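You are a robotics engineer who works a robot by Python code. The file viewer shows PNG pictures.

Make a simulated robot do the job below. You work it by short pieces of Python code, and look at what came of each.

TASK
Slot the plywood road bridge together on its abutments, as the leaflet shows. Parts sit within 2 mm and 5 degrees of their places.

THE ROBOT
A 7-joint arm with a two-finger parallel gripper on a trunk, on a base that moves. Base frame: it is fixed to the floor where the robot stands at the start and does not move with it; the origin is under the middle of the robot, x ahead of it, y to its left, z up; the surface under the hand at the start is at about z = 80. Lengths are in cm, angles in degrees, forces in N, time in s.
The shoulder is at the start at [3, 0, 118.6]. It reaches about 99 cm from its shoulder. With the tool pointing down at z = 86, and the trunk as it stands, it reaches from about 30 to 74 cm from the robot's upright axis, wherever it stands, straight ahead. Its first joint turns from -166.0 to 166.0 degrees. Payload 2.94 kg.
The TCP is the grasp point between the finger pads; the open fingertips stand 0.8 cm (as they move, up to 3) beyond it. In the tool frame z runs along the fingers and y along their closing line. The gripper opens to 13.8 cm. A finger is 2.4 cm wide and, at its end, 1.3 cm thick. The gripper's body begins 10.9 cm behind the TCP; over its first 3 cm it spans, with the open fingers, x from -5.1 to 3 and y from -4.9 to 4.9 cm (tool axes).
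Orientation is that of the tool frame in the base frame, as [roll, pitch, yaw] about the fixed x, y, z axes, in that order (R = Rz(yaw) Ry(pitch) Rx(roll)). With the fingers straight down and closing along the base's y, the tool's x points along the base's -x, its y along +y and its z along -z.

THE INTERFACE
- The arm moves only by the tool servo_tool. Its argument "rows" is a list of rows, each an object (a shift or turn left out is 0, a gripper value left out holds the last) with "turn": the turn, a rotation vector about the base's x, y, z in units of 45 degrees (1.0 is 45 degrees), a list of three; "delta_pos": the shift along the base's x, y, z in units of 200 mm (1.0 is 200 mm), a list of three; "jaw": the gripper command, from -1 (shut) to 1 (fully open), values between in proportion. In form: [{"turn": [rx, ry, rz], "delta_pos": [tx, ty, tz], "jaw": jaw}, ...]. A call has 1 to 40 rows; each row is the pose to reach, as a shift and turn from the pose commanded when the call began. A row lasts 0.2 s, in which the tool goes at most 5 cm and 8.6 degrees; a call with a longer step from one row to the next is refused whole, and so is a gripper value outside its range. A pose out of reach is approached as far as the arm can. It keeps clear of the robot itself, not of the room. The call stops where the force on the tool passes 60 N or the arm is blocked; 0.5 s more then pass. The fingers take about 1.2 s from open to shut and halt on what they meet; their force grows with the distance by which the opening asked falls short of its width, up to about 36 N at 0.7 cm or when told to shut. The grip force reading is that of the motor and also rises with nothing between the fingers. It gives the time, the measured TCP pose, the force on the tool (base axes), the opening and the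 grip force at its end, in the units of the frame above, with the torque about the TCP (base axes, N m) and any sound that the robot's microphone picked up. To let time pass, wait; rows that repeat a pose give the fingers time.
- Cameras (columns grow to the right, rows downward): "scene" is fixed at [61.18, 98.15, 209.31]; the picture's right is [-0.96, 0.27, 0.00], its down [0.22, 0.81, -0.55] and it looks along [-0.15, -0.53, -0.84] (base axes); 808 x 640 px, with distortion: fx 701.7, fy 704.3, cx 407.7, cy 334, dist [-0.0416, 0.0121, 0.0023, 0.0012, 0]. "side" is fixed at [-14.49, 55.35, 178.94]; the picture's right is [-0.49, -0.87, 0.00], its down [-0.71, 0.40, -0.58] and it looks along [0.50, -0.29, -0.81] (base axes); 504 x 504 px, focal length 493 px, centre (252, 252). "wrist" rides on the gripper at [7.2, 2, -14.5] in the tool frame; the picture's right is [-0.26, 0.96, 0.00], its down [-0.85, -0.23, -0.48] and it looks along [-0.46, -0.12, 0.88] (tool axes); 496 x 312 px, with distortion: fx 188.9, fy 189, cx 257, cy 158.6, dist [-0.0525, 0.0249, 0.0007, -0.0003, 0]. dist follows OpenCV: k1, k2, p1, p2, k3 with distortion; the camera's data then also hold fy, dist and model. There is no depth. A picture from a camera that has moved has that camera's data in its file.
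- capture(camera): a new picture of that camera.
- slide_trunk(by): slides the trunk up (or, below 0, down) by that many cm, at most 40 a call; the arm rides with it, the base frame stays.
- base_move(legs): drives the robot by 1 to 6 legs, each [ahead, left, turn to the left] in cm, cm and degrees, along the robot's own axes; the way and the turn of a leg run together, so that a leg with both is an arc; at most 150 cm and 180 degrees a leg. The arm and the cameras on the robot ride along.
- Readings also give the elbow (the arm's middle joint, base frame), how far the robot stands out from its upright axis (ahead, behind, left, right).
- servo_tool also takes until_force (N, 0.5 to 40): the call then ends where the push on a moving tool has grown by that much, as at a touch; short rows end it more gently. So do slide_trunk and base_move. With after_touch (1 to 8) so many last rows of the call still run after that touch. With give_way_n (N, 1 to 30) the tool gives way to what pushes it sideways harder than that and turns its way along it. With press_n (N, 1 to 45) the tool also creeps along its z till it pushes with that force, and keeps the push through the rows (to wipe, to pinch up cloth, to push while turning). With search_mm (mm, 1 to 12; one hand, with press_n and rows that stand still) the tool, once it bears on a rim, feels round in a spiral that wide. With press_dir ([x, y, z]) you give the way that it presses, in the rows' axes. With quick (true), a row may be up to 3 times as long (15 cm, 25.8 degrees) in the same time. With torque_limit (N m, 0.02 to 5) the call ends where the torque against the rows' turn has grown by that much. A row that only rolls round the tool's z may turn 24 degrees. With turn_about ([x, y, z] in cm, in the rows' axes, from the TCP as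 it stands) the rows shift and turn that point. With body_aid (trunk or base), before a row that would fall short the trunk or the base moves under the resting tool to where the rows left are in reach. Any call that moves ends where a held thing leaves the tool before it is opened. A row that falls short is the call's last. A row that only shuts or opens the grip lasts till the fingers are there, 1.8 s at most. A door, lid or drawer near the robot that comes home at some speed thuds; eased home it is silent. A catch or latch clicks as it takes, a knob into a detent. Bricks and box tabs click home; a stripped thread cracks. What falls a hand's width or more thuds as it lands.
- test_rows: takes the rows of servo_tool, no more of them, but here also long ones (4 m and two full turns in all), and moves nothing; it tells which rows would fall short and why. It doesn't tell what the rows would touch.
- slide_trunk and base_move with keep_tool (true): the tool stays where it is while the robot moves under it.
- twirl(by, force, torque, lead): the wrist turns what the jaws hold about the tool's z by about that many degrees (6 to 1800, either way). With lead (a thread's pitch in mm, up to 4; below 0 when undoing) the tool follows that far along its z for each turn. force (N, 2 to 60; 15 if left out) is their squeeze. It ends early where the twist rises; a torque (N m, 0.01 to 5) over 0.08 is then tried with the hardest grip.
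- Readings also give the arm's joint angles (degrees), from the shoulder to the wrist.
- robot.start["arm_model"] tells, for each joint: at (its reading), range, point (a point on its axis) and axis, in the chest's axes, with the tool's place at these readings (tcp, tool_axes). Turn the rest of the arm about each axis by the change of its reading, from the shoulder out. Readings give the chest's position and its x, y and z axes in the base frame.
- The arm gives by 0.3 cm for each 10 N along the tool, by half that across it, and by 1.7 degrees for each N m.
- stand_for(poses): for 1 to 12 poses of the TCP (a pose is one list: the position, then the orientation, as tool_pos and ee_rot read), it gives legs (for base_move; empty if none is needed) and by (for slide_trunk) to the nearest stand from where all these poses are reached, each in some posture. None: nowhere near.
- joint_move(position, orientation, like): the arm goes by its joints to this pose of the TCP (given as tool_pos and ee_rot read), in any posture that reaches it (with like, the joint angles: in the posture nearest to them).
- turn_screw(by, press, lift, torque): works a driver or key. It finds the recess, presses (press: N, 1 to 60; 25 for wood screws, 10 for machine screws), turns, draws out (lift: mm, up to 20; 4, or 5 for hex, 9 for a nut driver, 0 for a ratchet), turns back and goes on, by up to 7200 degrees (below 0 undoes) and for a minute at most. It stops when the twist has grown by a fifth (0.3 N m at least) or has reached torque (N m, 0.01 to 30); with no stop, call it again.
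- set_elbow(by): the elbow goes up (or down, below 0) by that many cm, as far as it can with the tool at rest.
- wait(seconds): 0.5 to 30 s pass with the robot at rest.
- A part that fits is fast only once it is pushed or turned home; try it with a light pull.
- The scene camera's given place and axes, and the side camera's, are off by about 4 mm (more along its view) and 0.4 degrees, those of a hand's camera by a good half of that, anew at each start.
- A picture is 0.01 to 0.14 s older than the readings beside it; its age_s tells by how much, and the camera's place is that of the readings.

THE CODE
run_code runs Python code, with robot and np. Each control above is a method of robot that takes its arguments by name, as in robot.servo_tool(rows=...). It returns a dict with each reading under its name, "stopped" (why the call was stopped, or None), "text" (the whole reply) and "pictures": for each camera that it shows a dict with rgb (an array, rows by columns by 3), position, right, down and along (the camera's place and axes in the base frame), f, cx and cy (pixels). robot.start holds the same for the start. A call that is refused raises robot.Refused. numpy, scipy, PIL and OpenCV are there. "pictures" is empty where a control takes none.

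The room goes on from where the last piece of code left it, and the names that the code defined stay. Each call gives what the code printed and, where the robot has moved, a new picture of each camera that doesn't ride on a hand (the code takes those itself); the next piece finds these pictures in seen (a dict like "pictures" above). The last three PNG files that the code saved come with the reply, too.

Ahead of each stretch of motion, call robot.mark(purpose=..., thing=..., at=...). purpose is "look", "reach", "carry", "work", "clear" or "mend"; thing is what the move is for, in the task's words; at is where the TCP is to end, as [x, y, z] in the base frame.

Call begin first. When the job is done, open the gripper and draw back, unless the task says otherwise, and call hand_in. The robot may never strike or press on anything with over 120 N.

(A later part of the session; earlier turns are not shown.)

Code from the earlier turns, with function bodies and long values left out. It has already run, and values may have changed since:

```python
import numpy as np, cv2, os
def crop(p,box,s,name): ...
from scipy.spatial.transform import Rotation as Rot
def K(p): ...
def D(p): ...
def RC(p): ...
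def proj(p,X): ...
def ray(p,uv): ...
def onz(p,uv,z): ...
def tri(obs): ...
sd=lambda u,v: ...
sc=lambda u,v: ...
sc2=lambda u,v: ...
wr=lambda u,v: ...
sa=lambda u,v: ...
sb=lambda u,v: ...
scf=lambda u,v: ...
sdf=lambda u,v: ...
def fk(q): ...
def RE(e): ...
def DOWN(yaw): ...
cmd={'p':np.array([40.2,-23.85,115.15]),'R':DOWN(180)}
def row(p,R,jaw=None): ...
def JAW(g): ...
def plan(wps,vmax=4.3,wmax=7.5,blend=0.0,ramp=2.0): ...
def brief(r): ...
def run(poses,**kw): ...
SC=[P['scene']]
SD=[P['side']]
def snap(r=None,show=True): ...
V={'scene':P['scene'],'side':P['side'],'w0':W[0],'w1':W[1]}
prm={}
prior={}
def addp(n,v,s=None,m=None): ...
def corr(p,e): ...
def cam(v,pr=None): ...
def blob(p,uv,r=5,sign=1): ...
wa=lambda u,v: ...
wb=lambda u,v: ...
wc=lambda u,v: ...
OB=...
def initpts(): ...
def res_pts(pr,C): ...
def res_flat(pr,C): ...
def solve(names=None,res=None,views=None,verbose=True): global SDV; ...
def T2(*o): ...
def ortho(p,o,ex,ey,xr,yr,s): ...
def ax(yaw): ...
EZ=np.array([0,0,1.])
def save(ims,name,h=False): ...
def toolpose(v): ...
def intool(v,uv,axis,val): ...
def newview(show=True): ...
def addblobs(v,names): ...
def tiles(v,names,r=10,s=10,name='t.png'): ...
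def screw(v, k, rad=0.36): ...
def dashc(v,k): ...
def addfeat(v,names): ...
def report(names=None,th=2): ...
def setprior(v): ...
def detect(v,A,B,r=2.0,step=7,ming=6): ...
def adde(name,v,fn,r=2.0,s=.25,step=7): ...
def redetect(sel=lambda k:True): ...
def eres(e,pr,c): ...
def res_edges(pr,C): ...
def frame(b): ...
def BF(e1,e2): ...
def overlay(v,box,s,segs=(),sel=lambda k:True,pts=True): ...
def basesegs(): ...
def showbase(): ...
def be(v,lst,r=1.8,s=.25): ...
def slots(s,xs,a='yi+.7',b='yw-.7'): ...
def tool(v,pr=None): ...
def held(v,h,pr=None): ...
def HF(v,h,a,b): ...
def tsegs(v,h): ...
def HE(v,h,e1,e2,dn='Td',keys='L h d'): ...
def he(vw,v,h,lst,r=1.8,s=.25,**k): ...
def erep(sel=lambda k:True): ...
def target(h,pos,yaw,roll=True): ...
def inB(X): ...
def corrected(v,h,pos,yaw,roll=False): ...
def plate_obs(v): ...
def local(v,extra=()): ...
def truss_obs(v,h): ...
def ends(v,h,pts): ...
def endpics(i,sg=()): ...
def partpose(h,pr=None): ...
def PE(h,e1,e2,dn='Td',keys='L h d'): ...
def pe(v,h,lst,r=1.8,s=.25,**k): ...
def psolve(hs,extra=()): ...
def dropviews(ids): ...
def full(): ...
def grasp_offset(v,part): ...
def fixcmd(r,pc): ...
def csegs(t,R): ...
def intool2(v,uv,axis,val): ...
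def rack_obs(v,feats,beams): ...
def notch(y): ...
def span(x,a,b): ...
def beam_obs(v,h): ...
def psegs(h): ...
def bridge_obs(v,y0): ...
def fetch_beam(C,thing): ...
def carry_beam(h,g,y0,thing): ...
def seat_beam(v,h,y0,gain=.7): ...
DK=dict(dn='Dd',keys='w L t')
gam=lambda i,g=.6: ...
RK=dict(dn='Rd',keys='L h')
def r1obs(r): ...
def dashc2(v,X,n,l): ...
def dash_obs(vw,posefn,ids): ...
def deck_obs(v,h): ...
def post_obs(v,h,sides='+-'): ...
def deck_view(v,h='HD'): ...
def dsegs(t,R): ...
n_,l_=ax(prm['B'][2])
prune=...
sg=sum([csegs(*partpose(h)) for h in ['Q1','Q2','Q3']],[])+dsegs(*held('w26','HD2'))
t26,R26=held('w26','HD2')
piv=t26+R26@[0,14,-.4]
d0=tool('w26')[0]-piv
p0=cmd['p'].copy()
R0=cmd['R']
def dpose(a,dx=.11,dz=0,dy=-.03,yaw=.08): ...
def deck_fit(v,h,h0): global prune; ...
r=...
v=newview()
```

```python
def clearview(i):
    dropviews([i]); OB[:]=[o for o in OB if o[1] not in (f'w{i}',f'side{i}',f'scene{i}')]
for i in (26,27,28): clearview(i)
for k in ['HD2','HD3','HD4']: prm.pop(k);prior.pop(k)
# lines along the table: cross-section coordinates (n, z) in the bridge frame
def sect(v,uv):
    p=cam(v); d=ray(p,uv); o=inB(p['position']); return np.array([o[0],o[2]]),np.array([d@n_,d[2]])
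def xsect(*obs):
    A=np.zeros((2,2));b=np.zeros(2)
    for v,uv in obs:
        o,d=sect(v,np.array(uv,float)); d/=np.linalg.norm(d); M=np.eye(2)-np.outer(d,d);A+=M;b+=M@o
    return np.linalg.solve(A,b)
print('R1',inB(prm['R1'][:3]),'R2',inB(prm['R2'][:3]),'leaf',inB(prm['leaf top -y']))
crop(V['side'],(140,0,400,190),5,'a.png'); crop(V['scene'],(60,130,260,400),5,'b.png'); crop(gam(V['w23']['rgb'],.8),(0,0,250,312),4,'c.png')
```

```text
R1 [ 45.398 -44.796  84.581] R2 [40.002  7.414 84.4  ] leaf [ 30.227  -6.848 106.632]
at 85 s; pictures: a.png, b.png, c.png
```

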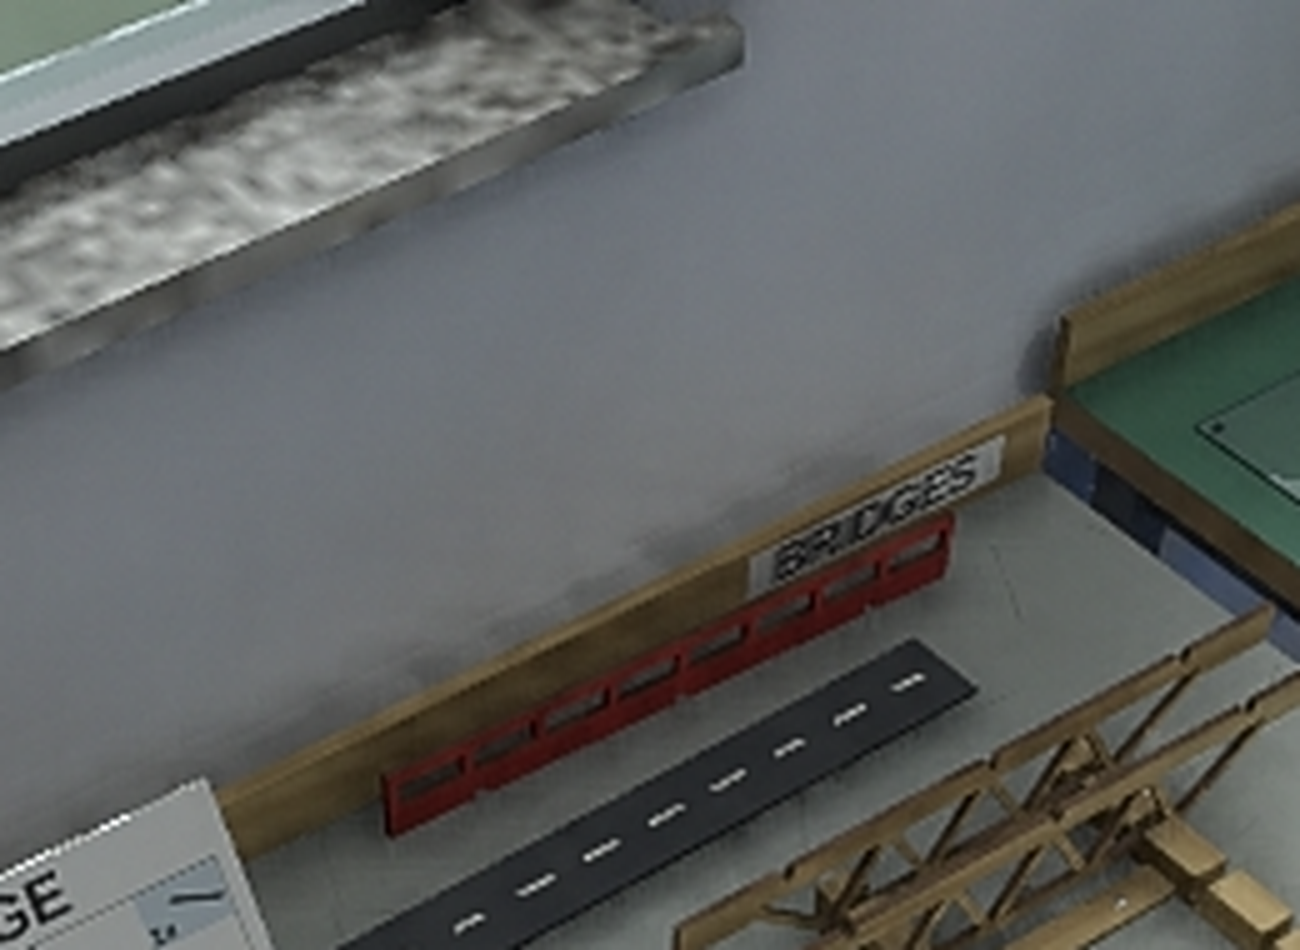

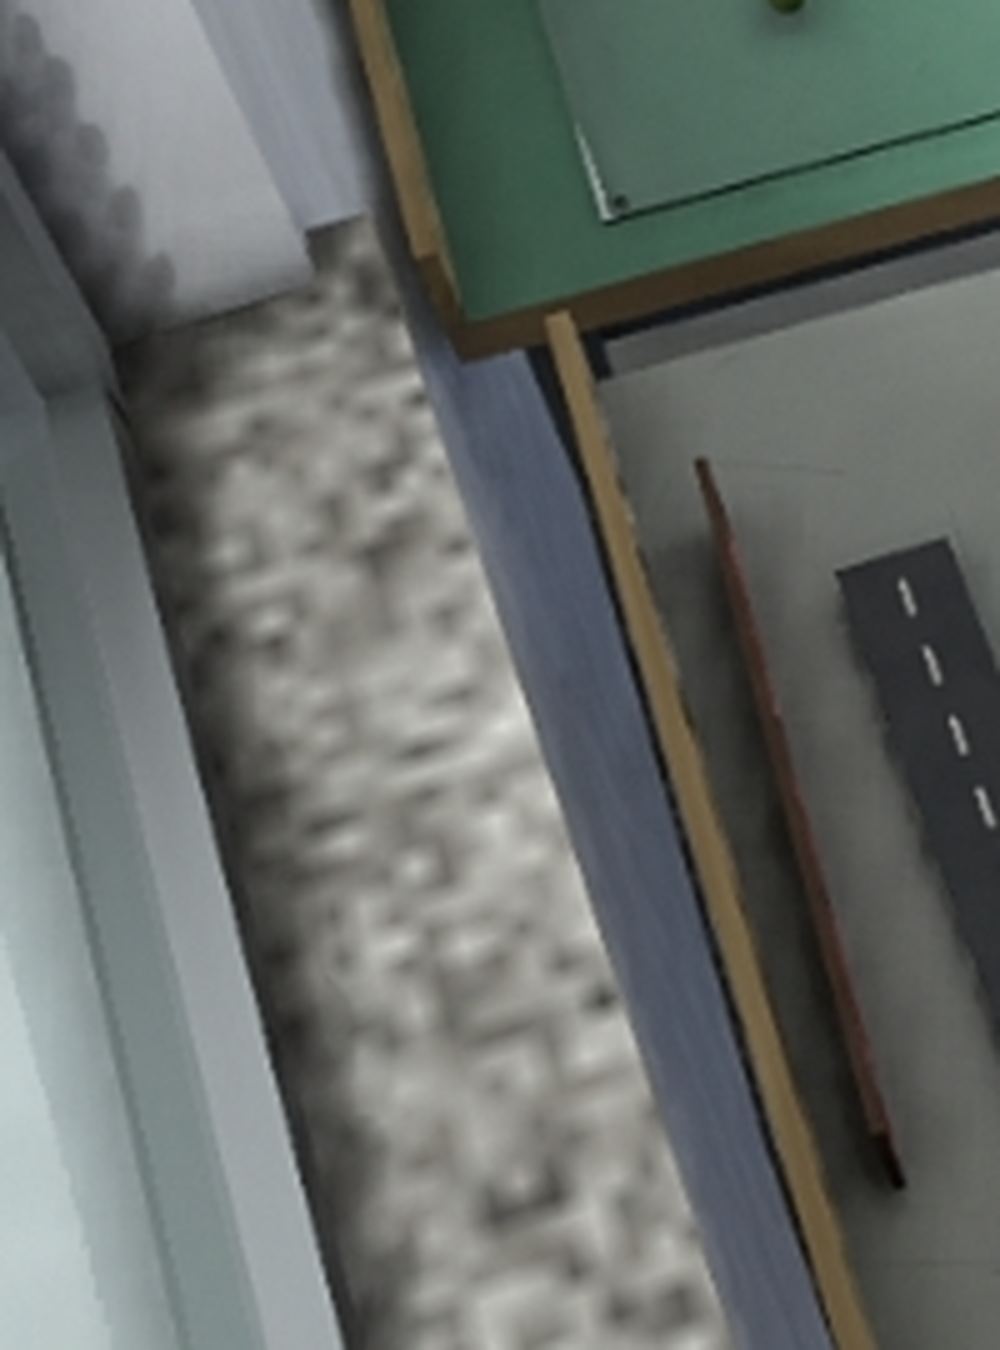

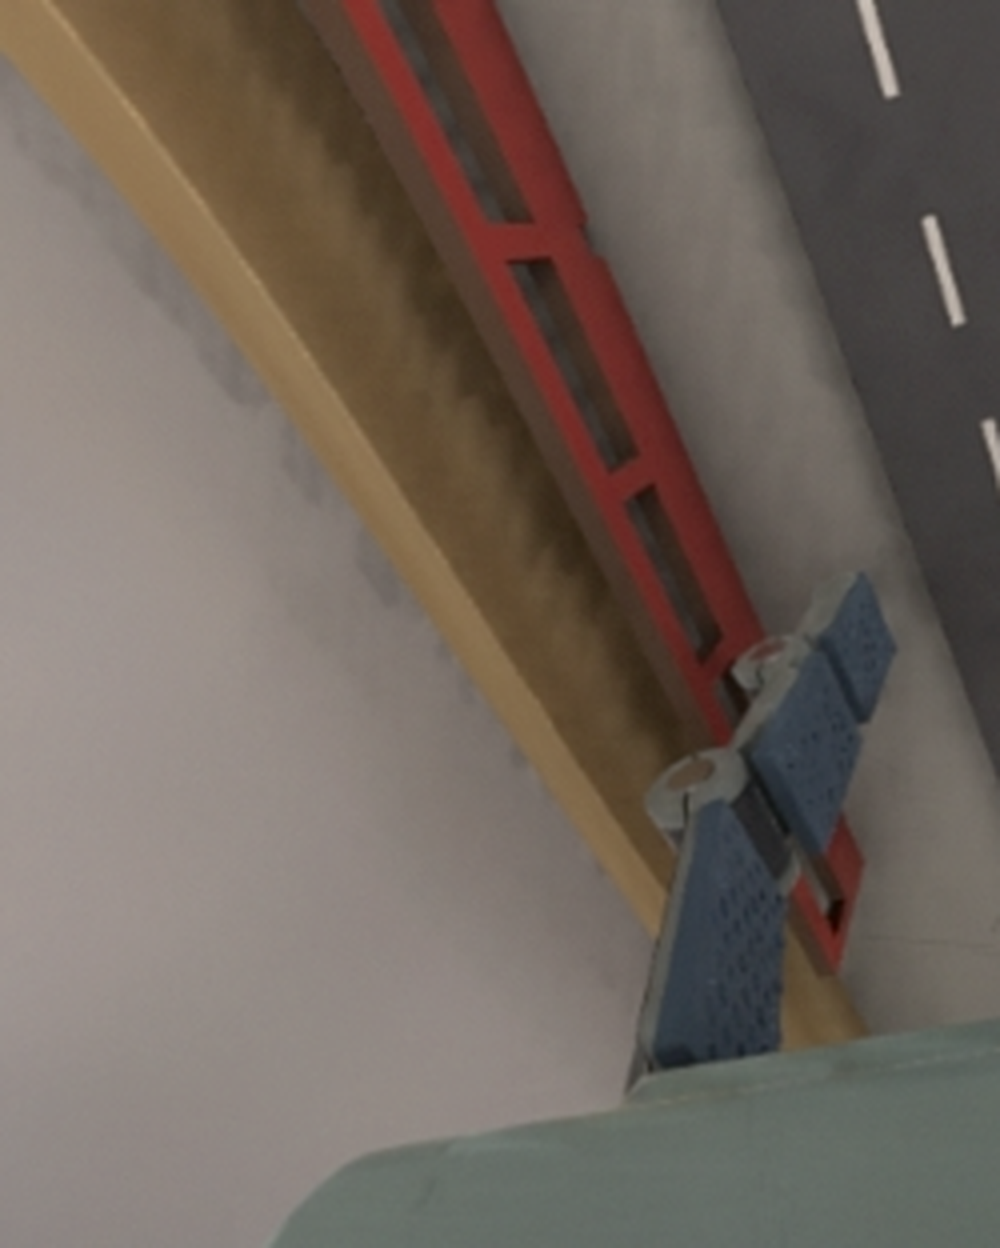

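```python
s1=lambda u,v:('side',(140+u/5,v/5)); s2=lambda u,v:('scene',(60+u/5,130+v/5))
print('sill front top',xsect(s1(300,220),s2(530,720)), 'board top back',xsect(s1(600,604),s2(700,860),('w23',(300/4,444/4))),'board top front',xsect(s2(738,880),('w23',(300/4,360/4))))
print('board foot',inB(onz(cam('side'),s1(300,840)[1],80)),inB(onz(cam('w23'),(855/4,1015/4),80)))
zs=xsect(s1(300,220),s2(530,720))[1]; print('wall',inB(onz(cam('scene'),s2(310,235)[1],zs)))
print('leaf base back',inB(onz(cam('scene'),(260+283/5,380+200/5),80.3)),'leaf top +y',inB(onz(cam('scene'),(412,575),106.6)),'table near edge',inB(onz(cam('w12'),(200,138/3),80)))
def r2obs(r):
    pe('scene','R2',[('.3,-19,0','.3,19,0'),('-.3,-19,0','-.3,19,0'),('.2,-L,0','-.2,-L,0')],r,**RK)
    pe('w4','R2',[('-.3,-19.5,-h','-.3,-15,-h'),('-.3,-13,-h','-.3,-6,-h'),('.3,-19.5,0','.3,-6,0'),('-.3,-L,-.5','-.3,-L,-4')],r,**RK)
    pe('w5','R2',[('-.3,-19.5,-h','-.3,-15,-h')],r,**RK)
prm['R2'][2]=84.6; prior['R2'][0][2]=84.6; prior['R2'][1][2]=.03
r2obs(1.8); psolve(['R2']); r2obs(1.3); psolve(['R2']); print(prm['R2'],SDV['R2'],prm['R1']); erep(lambda k:k[0][:2]=='R2')
def railgrasp(h,tilt,pitch=0,dy=0,depth=2.6,yawadd=270):
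    # fingertips 'depth' under the top edge; hand leaning toward the robot by tilt, along the rail by pitch
    t,R=partpose(h); n,l=R[:,0],R[:,1]
    Q=Rot.from_rotvec(-l*tilt,degrees=True)*Rot.from_rotvec(n*pitch,degrees=True)*DOWN(yawadd+prm[h][5])
    tip=t+l*dy-EZ*depth; return tip-Q.as_matrix()[:,2]*2.9,Q
for h,tl,pi,dy in [('R1',8,0,0),('R1',10,0,0),('R1',12,0,0),('R1',15,0,0),('R2',0,0,0),('R2',0,20,0),('R2',0,30,0),('R2',0,35,0),('R2',0,20,-5),('R2',0,25,-5),('R2',0,10,-10),('R2',0,15,-10)]:
    p,Q=railgrasp(h,tl,pi,dy); w=p-Q.as_matrix()[:,2]*27.2
    print(h,tl,pi,dy,p,'wrist',w,round(np.linalg.norm(w-[3,0,118.7]),1),robot.test_rows(rows=[row(p,Q)])['text'][:90])
```

```text
sill front top [ 51.873 113.947] board top back [49.865 85.174] board top front [48.528 85.465]
board foot [ 48.614 -20.614  80.   ] [ 49.035 -16.896  80.   ]
wall [ 55.352 -52.714 113.947]
leaf base back [34.52  -6.765 80.3  ] leaf top +y [ 30.501  35.085 106.6  ] table near edge [-11.79  -41.884  80.   ]
rms 0.4085151874796205 80
rms 0.40947381548078715 80
[66.828 46.25  84.571  0.006 -0.003  4.52 ] [0.017 0.034 0.021 0.029 0.05  0.081] [78.162 -4.743 84.581 -0.004  0.004  4.904]
('R2:.3,-19,0|.3,19,0', 'scene') 24 -0.11 0.05
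('R2:-.3,-19,0|-.3,19,0', 'scene') 27 0.1 0.16
('R2:.2,-L,0|-.2,-L,0', 'scene') 1 -0.84 0.0
('R2:-.3,-19.5,-h|-.3,-15,-h', 'w4') 3 -0.02 0.05
('R2:-.3,-13,-h|-.3,-6,-h', 'w4') 4 0.0 0.03
('R2:.3,-19.5,0|.3,-6,0', 'w4') 9 0.14 0.04
('R2:-.3,-L,-.5|-.3,-L,-4', 'w4') 2 0.19 0.02
('R2:-.3,-19.5,-h|-.3,-15,-h', 'w5') 4 -0.03 0.02
R1 8 0 0 [77.76  -4.778 84.852] wrist [ 73.988  -5.101 111.788] 71.5 would fall short: row 1 (row 1: the arm is stretched; short by 0.4 cm and 0.0 degrees; ano
R1 10 0 0 [77.66  -4.786 84.837] wrist [ 72.954  -5.19  111.623] 70.5 every row is in reach
R1 12 0 0 [77.561 -4.795 84.817] wrist [ 71.927  -5.278 111.423] 69.5 every row is in reach
R1 15 0 0 [77.414 -4.807 84.782] wrist [ 70.4    -5.409 111.055] 68.0 every row is in reach
R2 0 0 0 [66.828 46.25  84.871] wrist [ 66.828  46.25  112.071] 79.1 would fall short: row 1 (row 1: the arm is stretched; short by 8.4 cm and 0.0 degrees; no 
R2 0 20 0 [66.906 45.261 84.696] wrist [ 67.64   35.987 110.255] 74.5 would fall short: row 1 (row 1: the arm is stretched; short by 3.6 cm and 1.0 degrees; no 
R2 0 30 0 [66.943 44.804 84.482] wrist [ 68.015  31.247 108.038] 72.9 would fall short: row 1 (row 1: the arm is stretched; short by 1.9 cm and 1.0 degrees; no 
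R2 0 35 0 [66.959 44.592 84.346] wrist [ 68.189  29.039 106.627] 72.4 would fall short: row 1 (row 1: the arm is stretched; short by 1.2 cm and 1.0 degrees; the
R2 0 20 -5 [67.3   40.277 84.695] wrist [ 68.034  31.003 110.255] 72.5 would fall short: row 1 (row 1: the arm is stretched; short by 1.5 cm and 1.0 degrees; no 
R2 0 25 -5 [67.319 40.044 84.598] wrist [ 68.225  28.584 109.25 ] 71.8 would fall short: row 1 (row 1: the arm is stretched; short by 0.7 cm and 0.0 degrees; the
R2 0 10 -10 [67.656 35.779 84.825] wrist [ 68.028  31.07  111.612] 72.4 would fall short: row 1 (row 1: the arm is stretched; short by 1.3 cm and 0.0 degrees; no 
R2 0 15 -10 [67.675 35.533 84.771] wrist [ 68.23   28.515 111.044] 71.6 would fall short: row 1 (row 1: the arm is stretched; short by 0.4 cm and 0.0 degrees; the
at 85 s; pictures: scene, side
```

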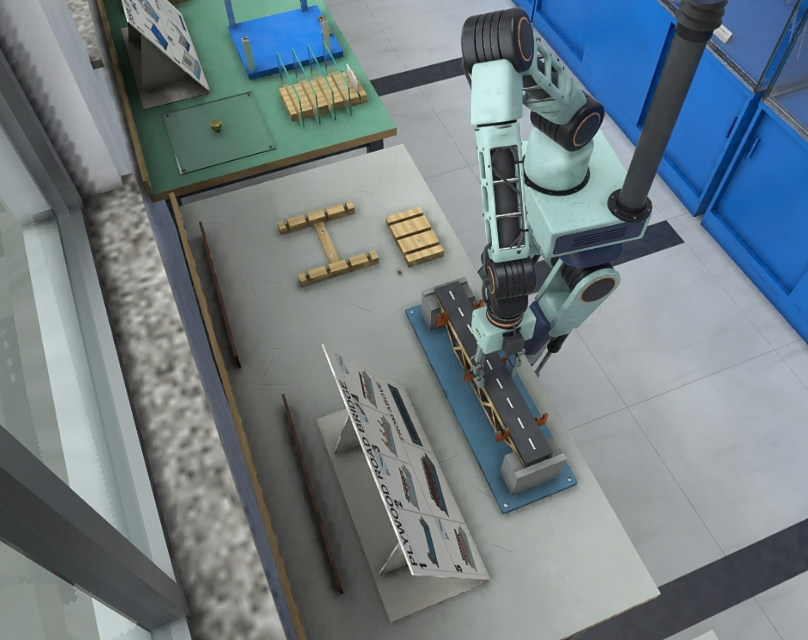

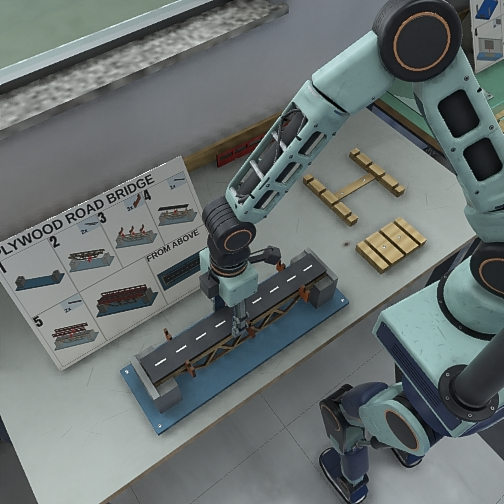

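```python
print('knuckles',intool2('w1',wc(178,445),0,1.25),intool2('w1',wc(40,725),0,1.3),intool2('w1',wc(968,270),0,1.25),intool2('w1',wc(1100,500),0,1.3))
robot.mark(purpose='clear',thing='deck',at=[27.65,36.9,99])
r=run([(cmd['p'],cmd['R'],JAW(7.3))])
pg,Rg=railgrasp('R1',12,depth=2.0); nr,lr=ax(prm['R1'][5]); pg=pg+nr*.1; az=Rg.as_matrix()[:,2]
robot.mark(purpose='reach',thing='first railing',at=list(map(float,pg)))
ps_=plan([(cmd['p']+EZ*6,cmd['R']),([42,16,98],DOWN(276),JAW(5)),(pg-az*8-nr*1,Rg,JAW(2.0)),(pg-az*3.8,Rg)],vmax=4.3,blend=0.8,ramp=3)
ps_+=[(pg-az*3.3,Rg,None)]
t=robot.test_rows(rows=[row(*p) for p in ps_]); assert 'every row' in t['text'],t['text']
r=run(ps_); cmd['jaw']=JAW(2.0); v=newview(); setprior(v)
```

```text
knuckles [ 1.25  -3.554 -0.998] [ 1.3   -3.608 -5.122] [ 1.25   3.634 -1.325] [ 1.3    3.74  -5.253]
{'stopped': None, 'clock': 85.3, 'tool_pos': [27.73, 37.04, 93.2], 'ee_rot': [-179.8, 2.6, -83.4], 'wrist_force': [-0.2, -0.8, -1.1], 'wrist_torque': [0.02, 0.02, 0.0], 'finger_gap': 7.28, 'finger_force': 0.1, 'joint angles': [-23.4, 37.4, 39.1, 116.0, -36.6, 36.9, -10.6], 'chest position': [-0.02, 0.05, 118.78]}
    ['mean force: [-0.02, -0.21, 0.03]', "joints allow a turn about the tool's z of: [260.0, -180.0]"]
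{'stopped': None, 'clock': 90.0, 'tool_pos': [76.99, -4.64, 88.79], 'ee_rot': [-168.2, -0.4, -84.8], 'wrist_force': [0.0, 0.3, 0.1], 'wrist_torque': [-0.01, 0.0, 0.02], 'finger_gap': 2.01, 'finger_force': 0.1, 'joint angles': [15.8, 75.4, 34.4, 42.2, -36.7, 57.7, -86.6], 'chest position': [-0.03, 0.05, 118.78]}
    ["joints allow a turn about the tool's z of: [280.0, -90.0]"]
snap 29 [ 72.74 -12.11 102.51] [-0.965  0.175 -0.198] [0.051 0.859 0.509] [ 0.259  0.48  -0.838]
w29 tool from cam [-168.258   -0.379  -84.846] offset [  7.149   2.019 -14.385]
at 90 s; pictures: scene, side, w.png
```

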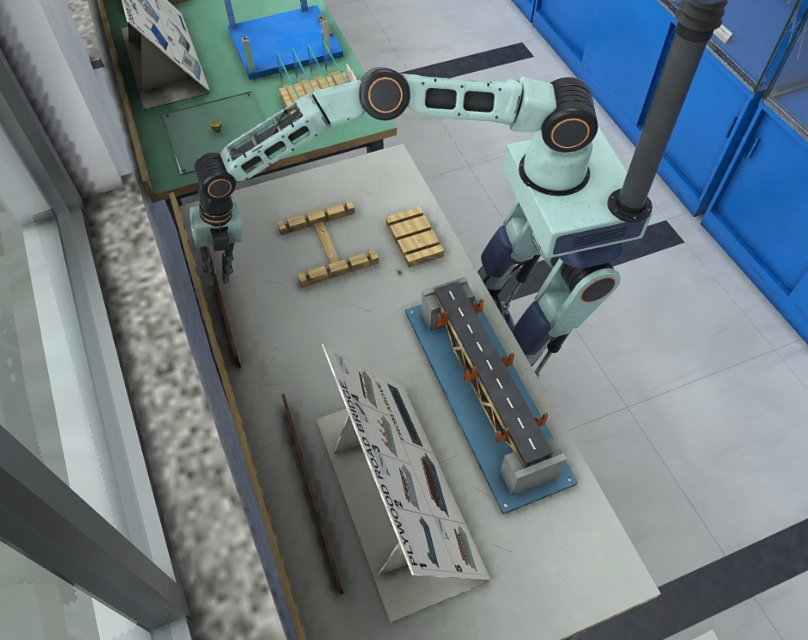

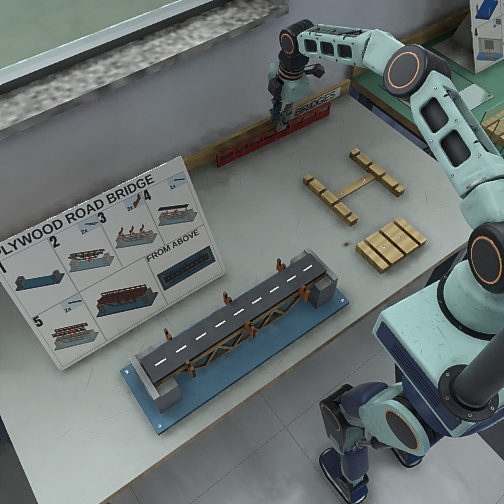

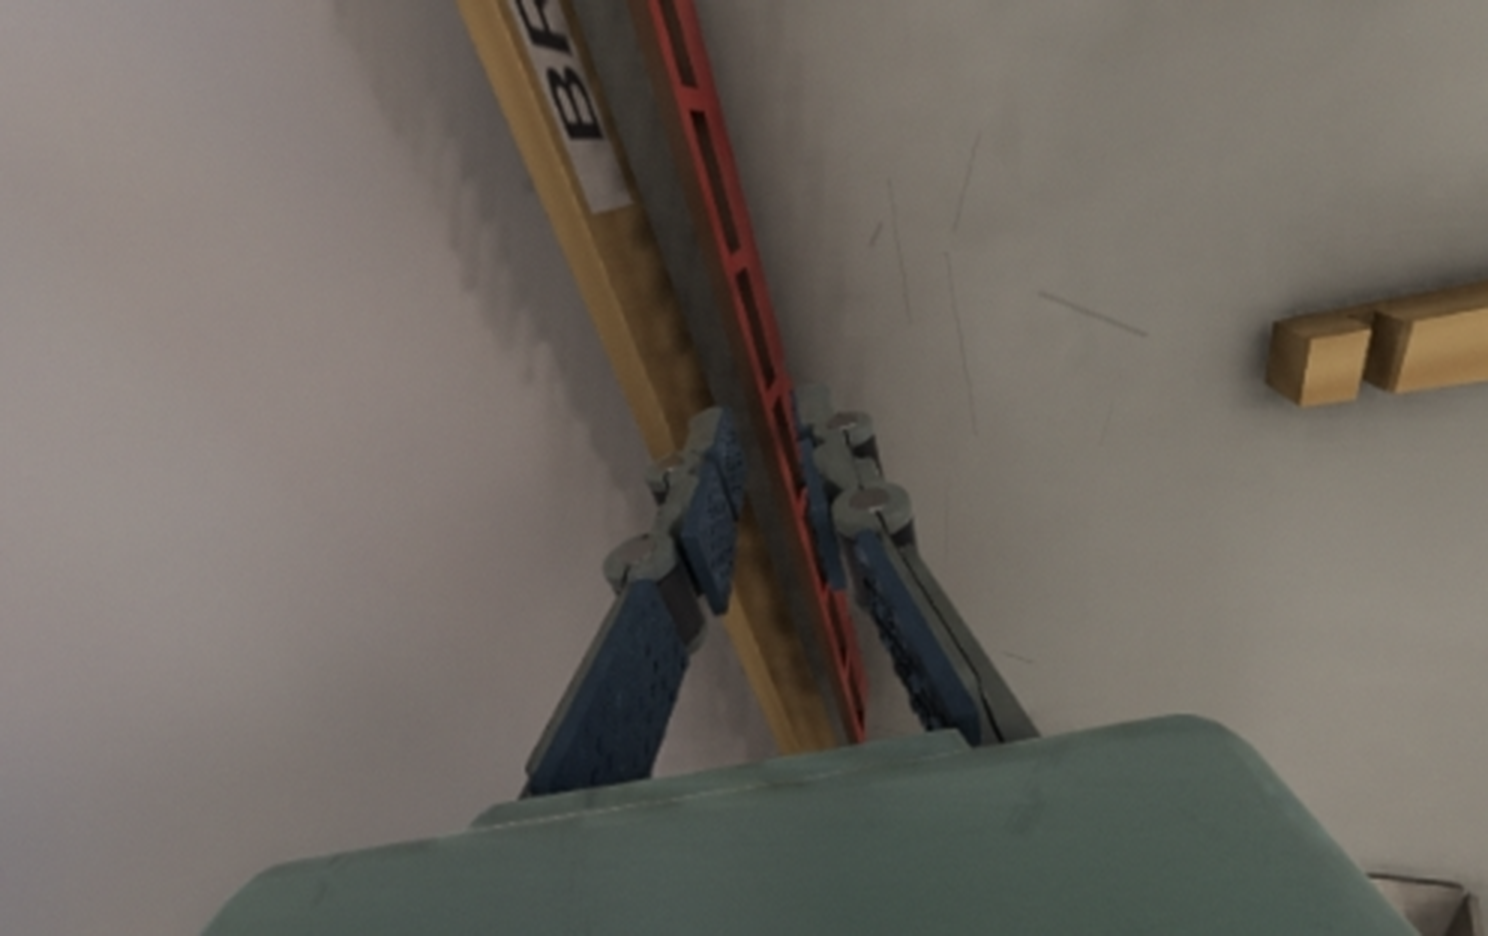

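```python
v='w29'
pe(v,'R1',[('-.3,-11,0','-.3,-1,0'),('-.3,-12,-h','-.3,-1,-h'),('-.3,1,0','-.3,14,0')],1.8,**RK); local(v)
g=grasp_offset(v,'R1'); print(g,tool(v)[0],cmd['p'])
assert abs(g[0]-.32)<.25
ps_=[(pg-az*z,Rg,None) for z in [2.8,2.3,1.8,1.3,.8,.35,0]]
r=run(ps_,until_force=3)
assert not r['stopped']
v=newview(False); setprior(v)
pe(v,'R1',[('-.3,-10,0','-.3,-1,0'),('-.3,-11,-h','-.3,-1,-h'),('-.3,5,0','-.3,12,0')],1.8,**RK); local(v)
g=grasp_offset(v,'R1'); print(g,tool(v)[0],cmd['p'])
r=run([(cmd['p'],cmd['R'],-1.0)])
v=newview(); setprior(v)
crop(SD[-1],(205,85,345,180),9,'a.png')
```

```text
rms 0.19815231545903592 40
[ 0.333 -0.181 -4.266  0.357 11.752 -0.315] [76.953 -4.643 88.689] [76.977 -4.845 88.645]
{'stopped': None, 'clock': 91.8, 'tool_pos': [77.62, -4.79, 85.48], 'ee_rot': [-168.2, -0.3, -84.8], 'wrist_force': [-0.8, -0.1, -0.2], 'wrist_torque': [0.01, 0.0, -0.04], 'finger_gap': 2.01, 'finger_force': 0.0, 'joint angles': [14.2, 80.6, 34.0, 36.2, -36.7, 57.6, -88.5], 'chest position': [-0.01, 0.05, 118.78]}
    ["joints allow a turn about the tool's z of: [280.0, -90.0]"]
snap 30 [ 73.54 -12.26  99.37] [-0.965  0.174 -0.198] [0.051 0.859 0.51 ] [ 0.259  0.482 -0.837]
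w30 tool from cam [-168.264   -0.306  -84.813] offset [  7.145   1.822 -14.526]
rms 1.9387597878399254 33
[ 0.137 -0.002 -1.026  0.255 11.765 -0.269] [77.819 -4.768 85.557] [77.661 -4.786 85.417]
{'stopped': None, 'clock': 92.5, 'tool_pos': [77.63, -4.8, 85.48], 'ee_rot': [-168.1, 0.1, -85.2], 'wrist_force': [0.2, 0.1, -1.0], 'wrist_torque': [0.08, -0.01, -0.03], 'finger_gap': 0.6, 'finger_force': 35.2, 'joint angles': [14.4, 80.6, 34.1, 36.4, -36.5, 57.4, -88.2], 'chest position': [-0.02, 0.05, 118.78]}
    ['mean force: [0.32, 0.15, 0.11]', "joints allow a turn about the tool's z of: [280.0, -90.0]"]
snap 31 [ 73.3  -12.2   99.22] [-0.963  0.183 -0.199] [0.056 0.856 0.514] [ 0.265  0.484 -0.834]
w31 tool from cam [-168.086   -0.016  -85.273] offset [  7.022   1.983 -14.459]
at 93 s; pictures: scene, side, w.png, a.png
```

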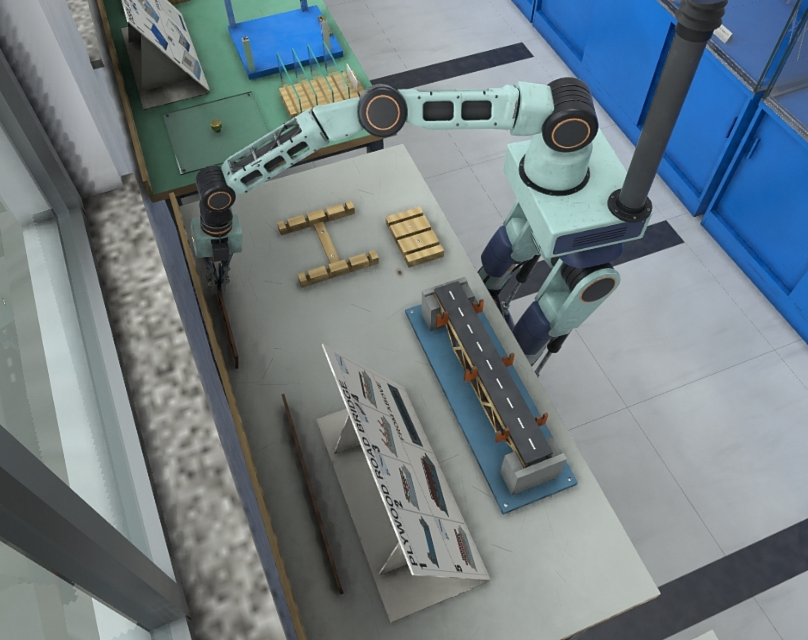

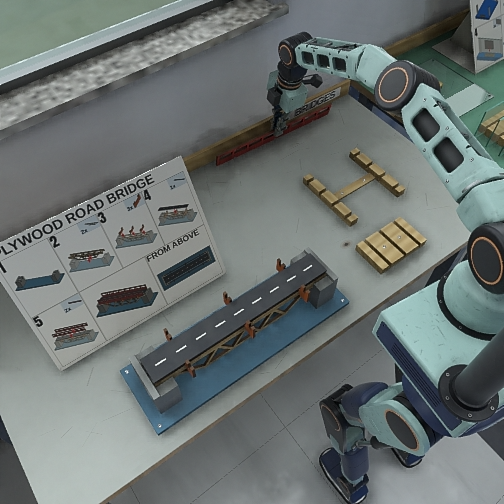

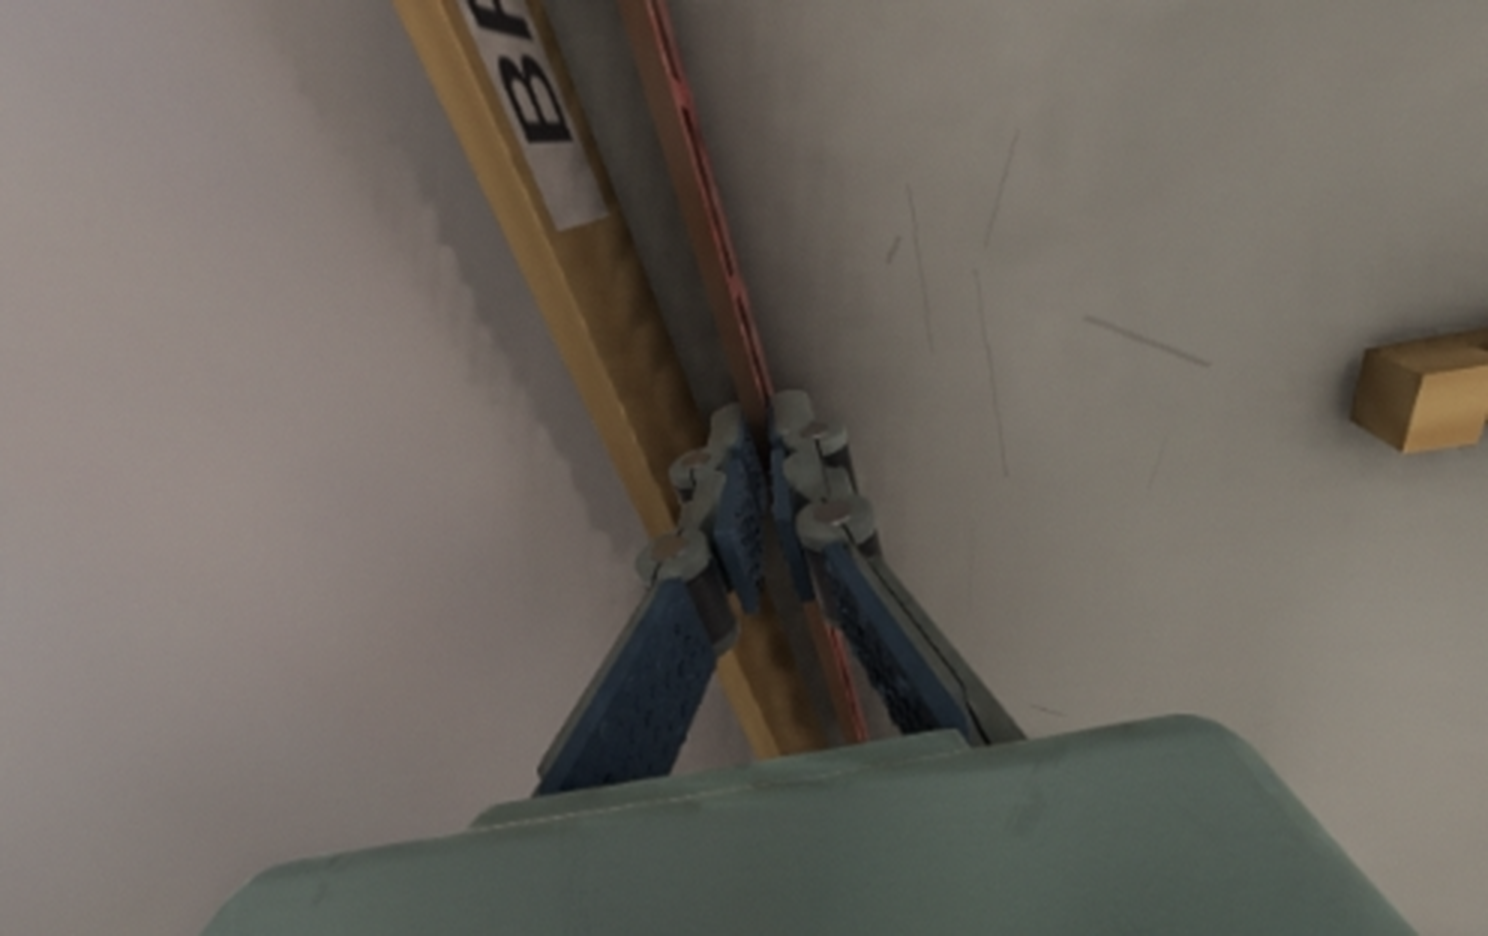

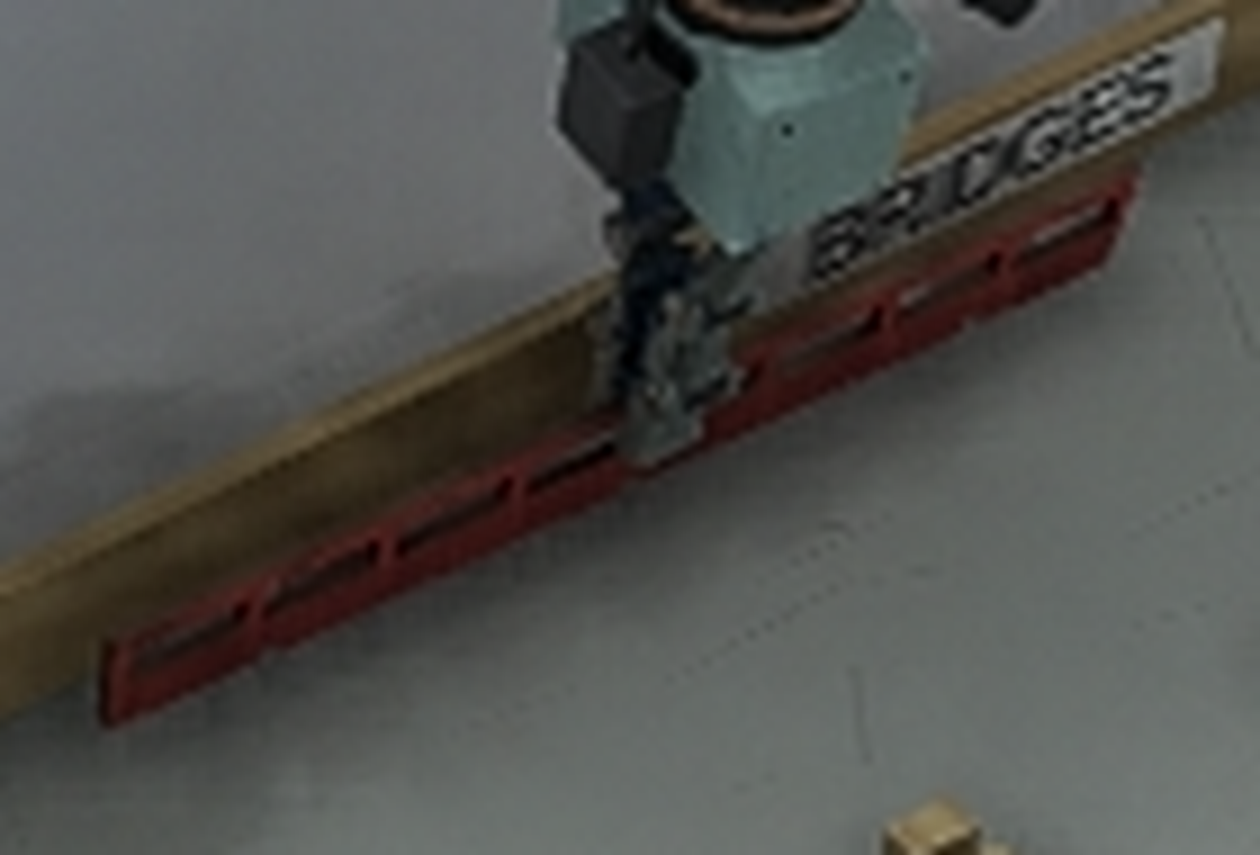

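```python
for i in (29,30): clearview(i)
f=frame(prm['B']); n_,l_=ax(prm['B'][2])
V['scene29']=SC[29];V['side29']=SD[29]
addp('PD',[*f(.03,0,91.13),0,0,prm['B'][2]],[.3,.3,.3,.5,.1,.5])
for it in range(2):
    for vw in ('scene29','side29'): dash_obs(vw,lambda pr:partpose('PD',pr),range(9))
    solve(['PD'],[res_pts],['scene29','side29'])
print('deck',inB(prm['PD'][:3]),prm['PD'][3:],SDV['PD'],prm['B'])
addp('HR1',[0,0,-.95,0,0,0],[.02,.15,.2,.5,.3,.1])
pt,Rt=target('HR1',f(-4.08,.03,94.52),prm['B'][2]+.05); print(pt)
robot.mark(purpose='carry',thing='first railing',at=list(map(float,pt)))
ph=pt+np.array([-.06,-.04,0])
ps_=plan([(cmd['p']-az*5,cmd['R']),([42,4,100.5],Rt),(ph-l_*3+n_*1+EZ*5.5,Rt),(ph+EZ*4.3,Rt),(ph+EZ*3.7,Rt)],vmax=4.0,blend=0.9,ramp=3.5)
ps_+=[(ph+EZ*3.3,Rt,None),(ph+EZ*3.05,Rt,None)]
t=robot.test_rows(rows=[row(*p) for p in ps_]); assert 'every row' in t['text'],t['text']
r=run(ps_); v=newview(); setprior(v)
crop(SD[-1],(135,255,345,400),7,'a.png');crop(SC[-1],(440,270,570,470),6,'b.png')
```

```text
rms 0.6830861832049904 42
rms 0.6815847476860479 42
deck [ 0.051 -0.009 91.161] [ 0.037 -0.     6.744] [0.008 0.01  0.019 0.074 0.1   0.038] [27.916 34.538  6.601]
[23.859 34.098 95.47 ]
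{'stopped': None, 'clock': 98.0, 'tool_pos': [23.71, 34.02, 98.5], 'ee_rot': [-180.0, -0.1, -83.3], 'wrist_force': [0.6, 0.7, -1.0], 'wrist_torque': [-0.02, -0.05, 0.01], 'finger_gap': 0.6, 'finger_force': 34.9, 'joint angles': [-18.4, 28.2, 47.5, 121.7, -31.0, 42.8, -10.4], 'chest position': [-0.17, -0.02, 118.79]}
    ["joints allow a turn about the tool's z of: [250.0, -190.0]"]
snap 32 [ 22.62  26.71 113.16] [-0.989  0.149 -0.002] [0.131 0.871 0.474] [ 0.072  0.469 -0.88 ]
w32 tool from cam [-179.971   -0.243  -83.405] offset [  7.198   1.915 -14.631]
at 98 s; pictures: scene, side, w.png, a.png, b.png
```

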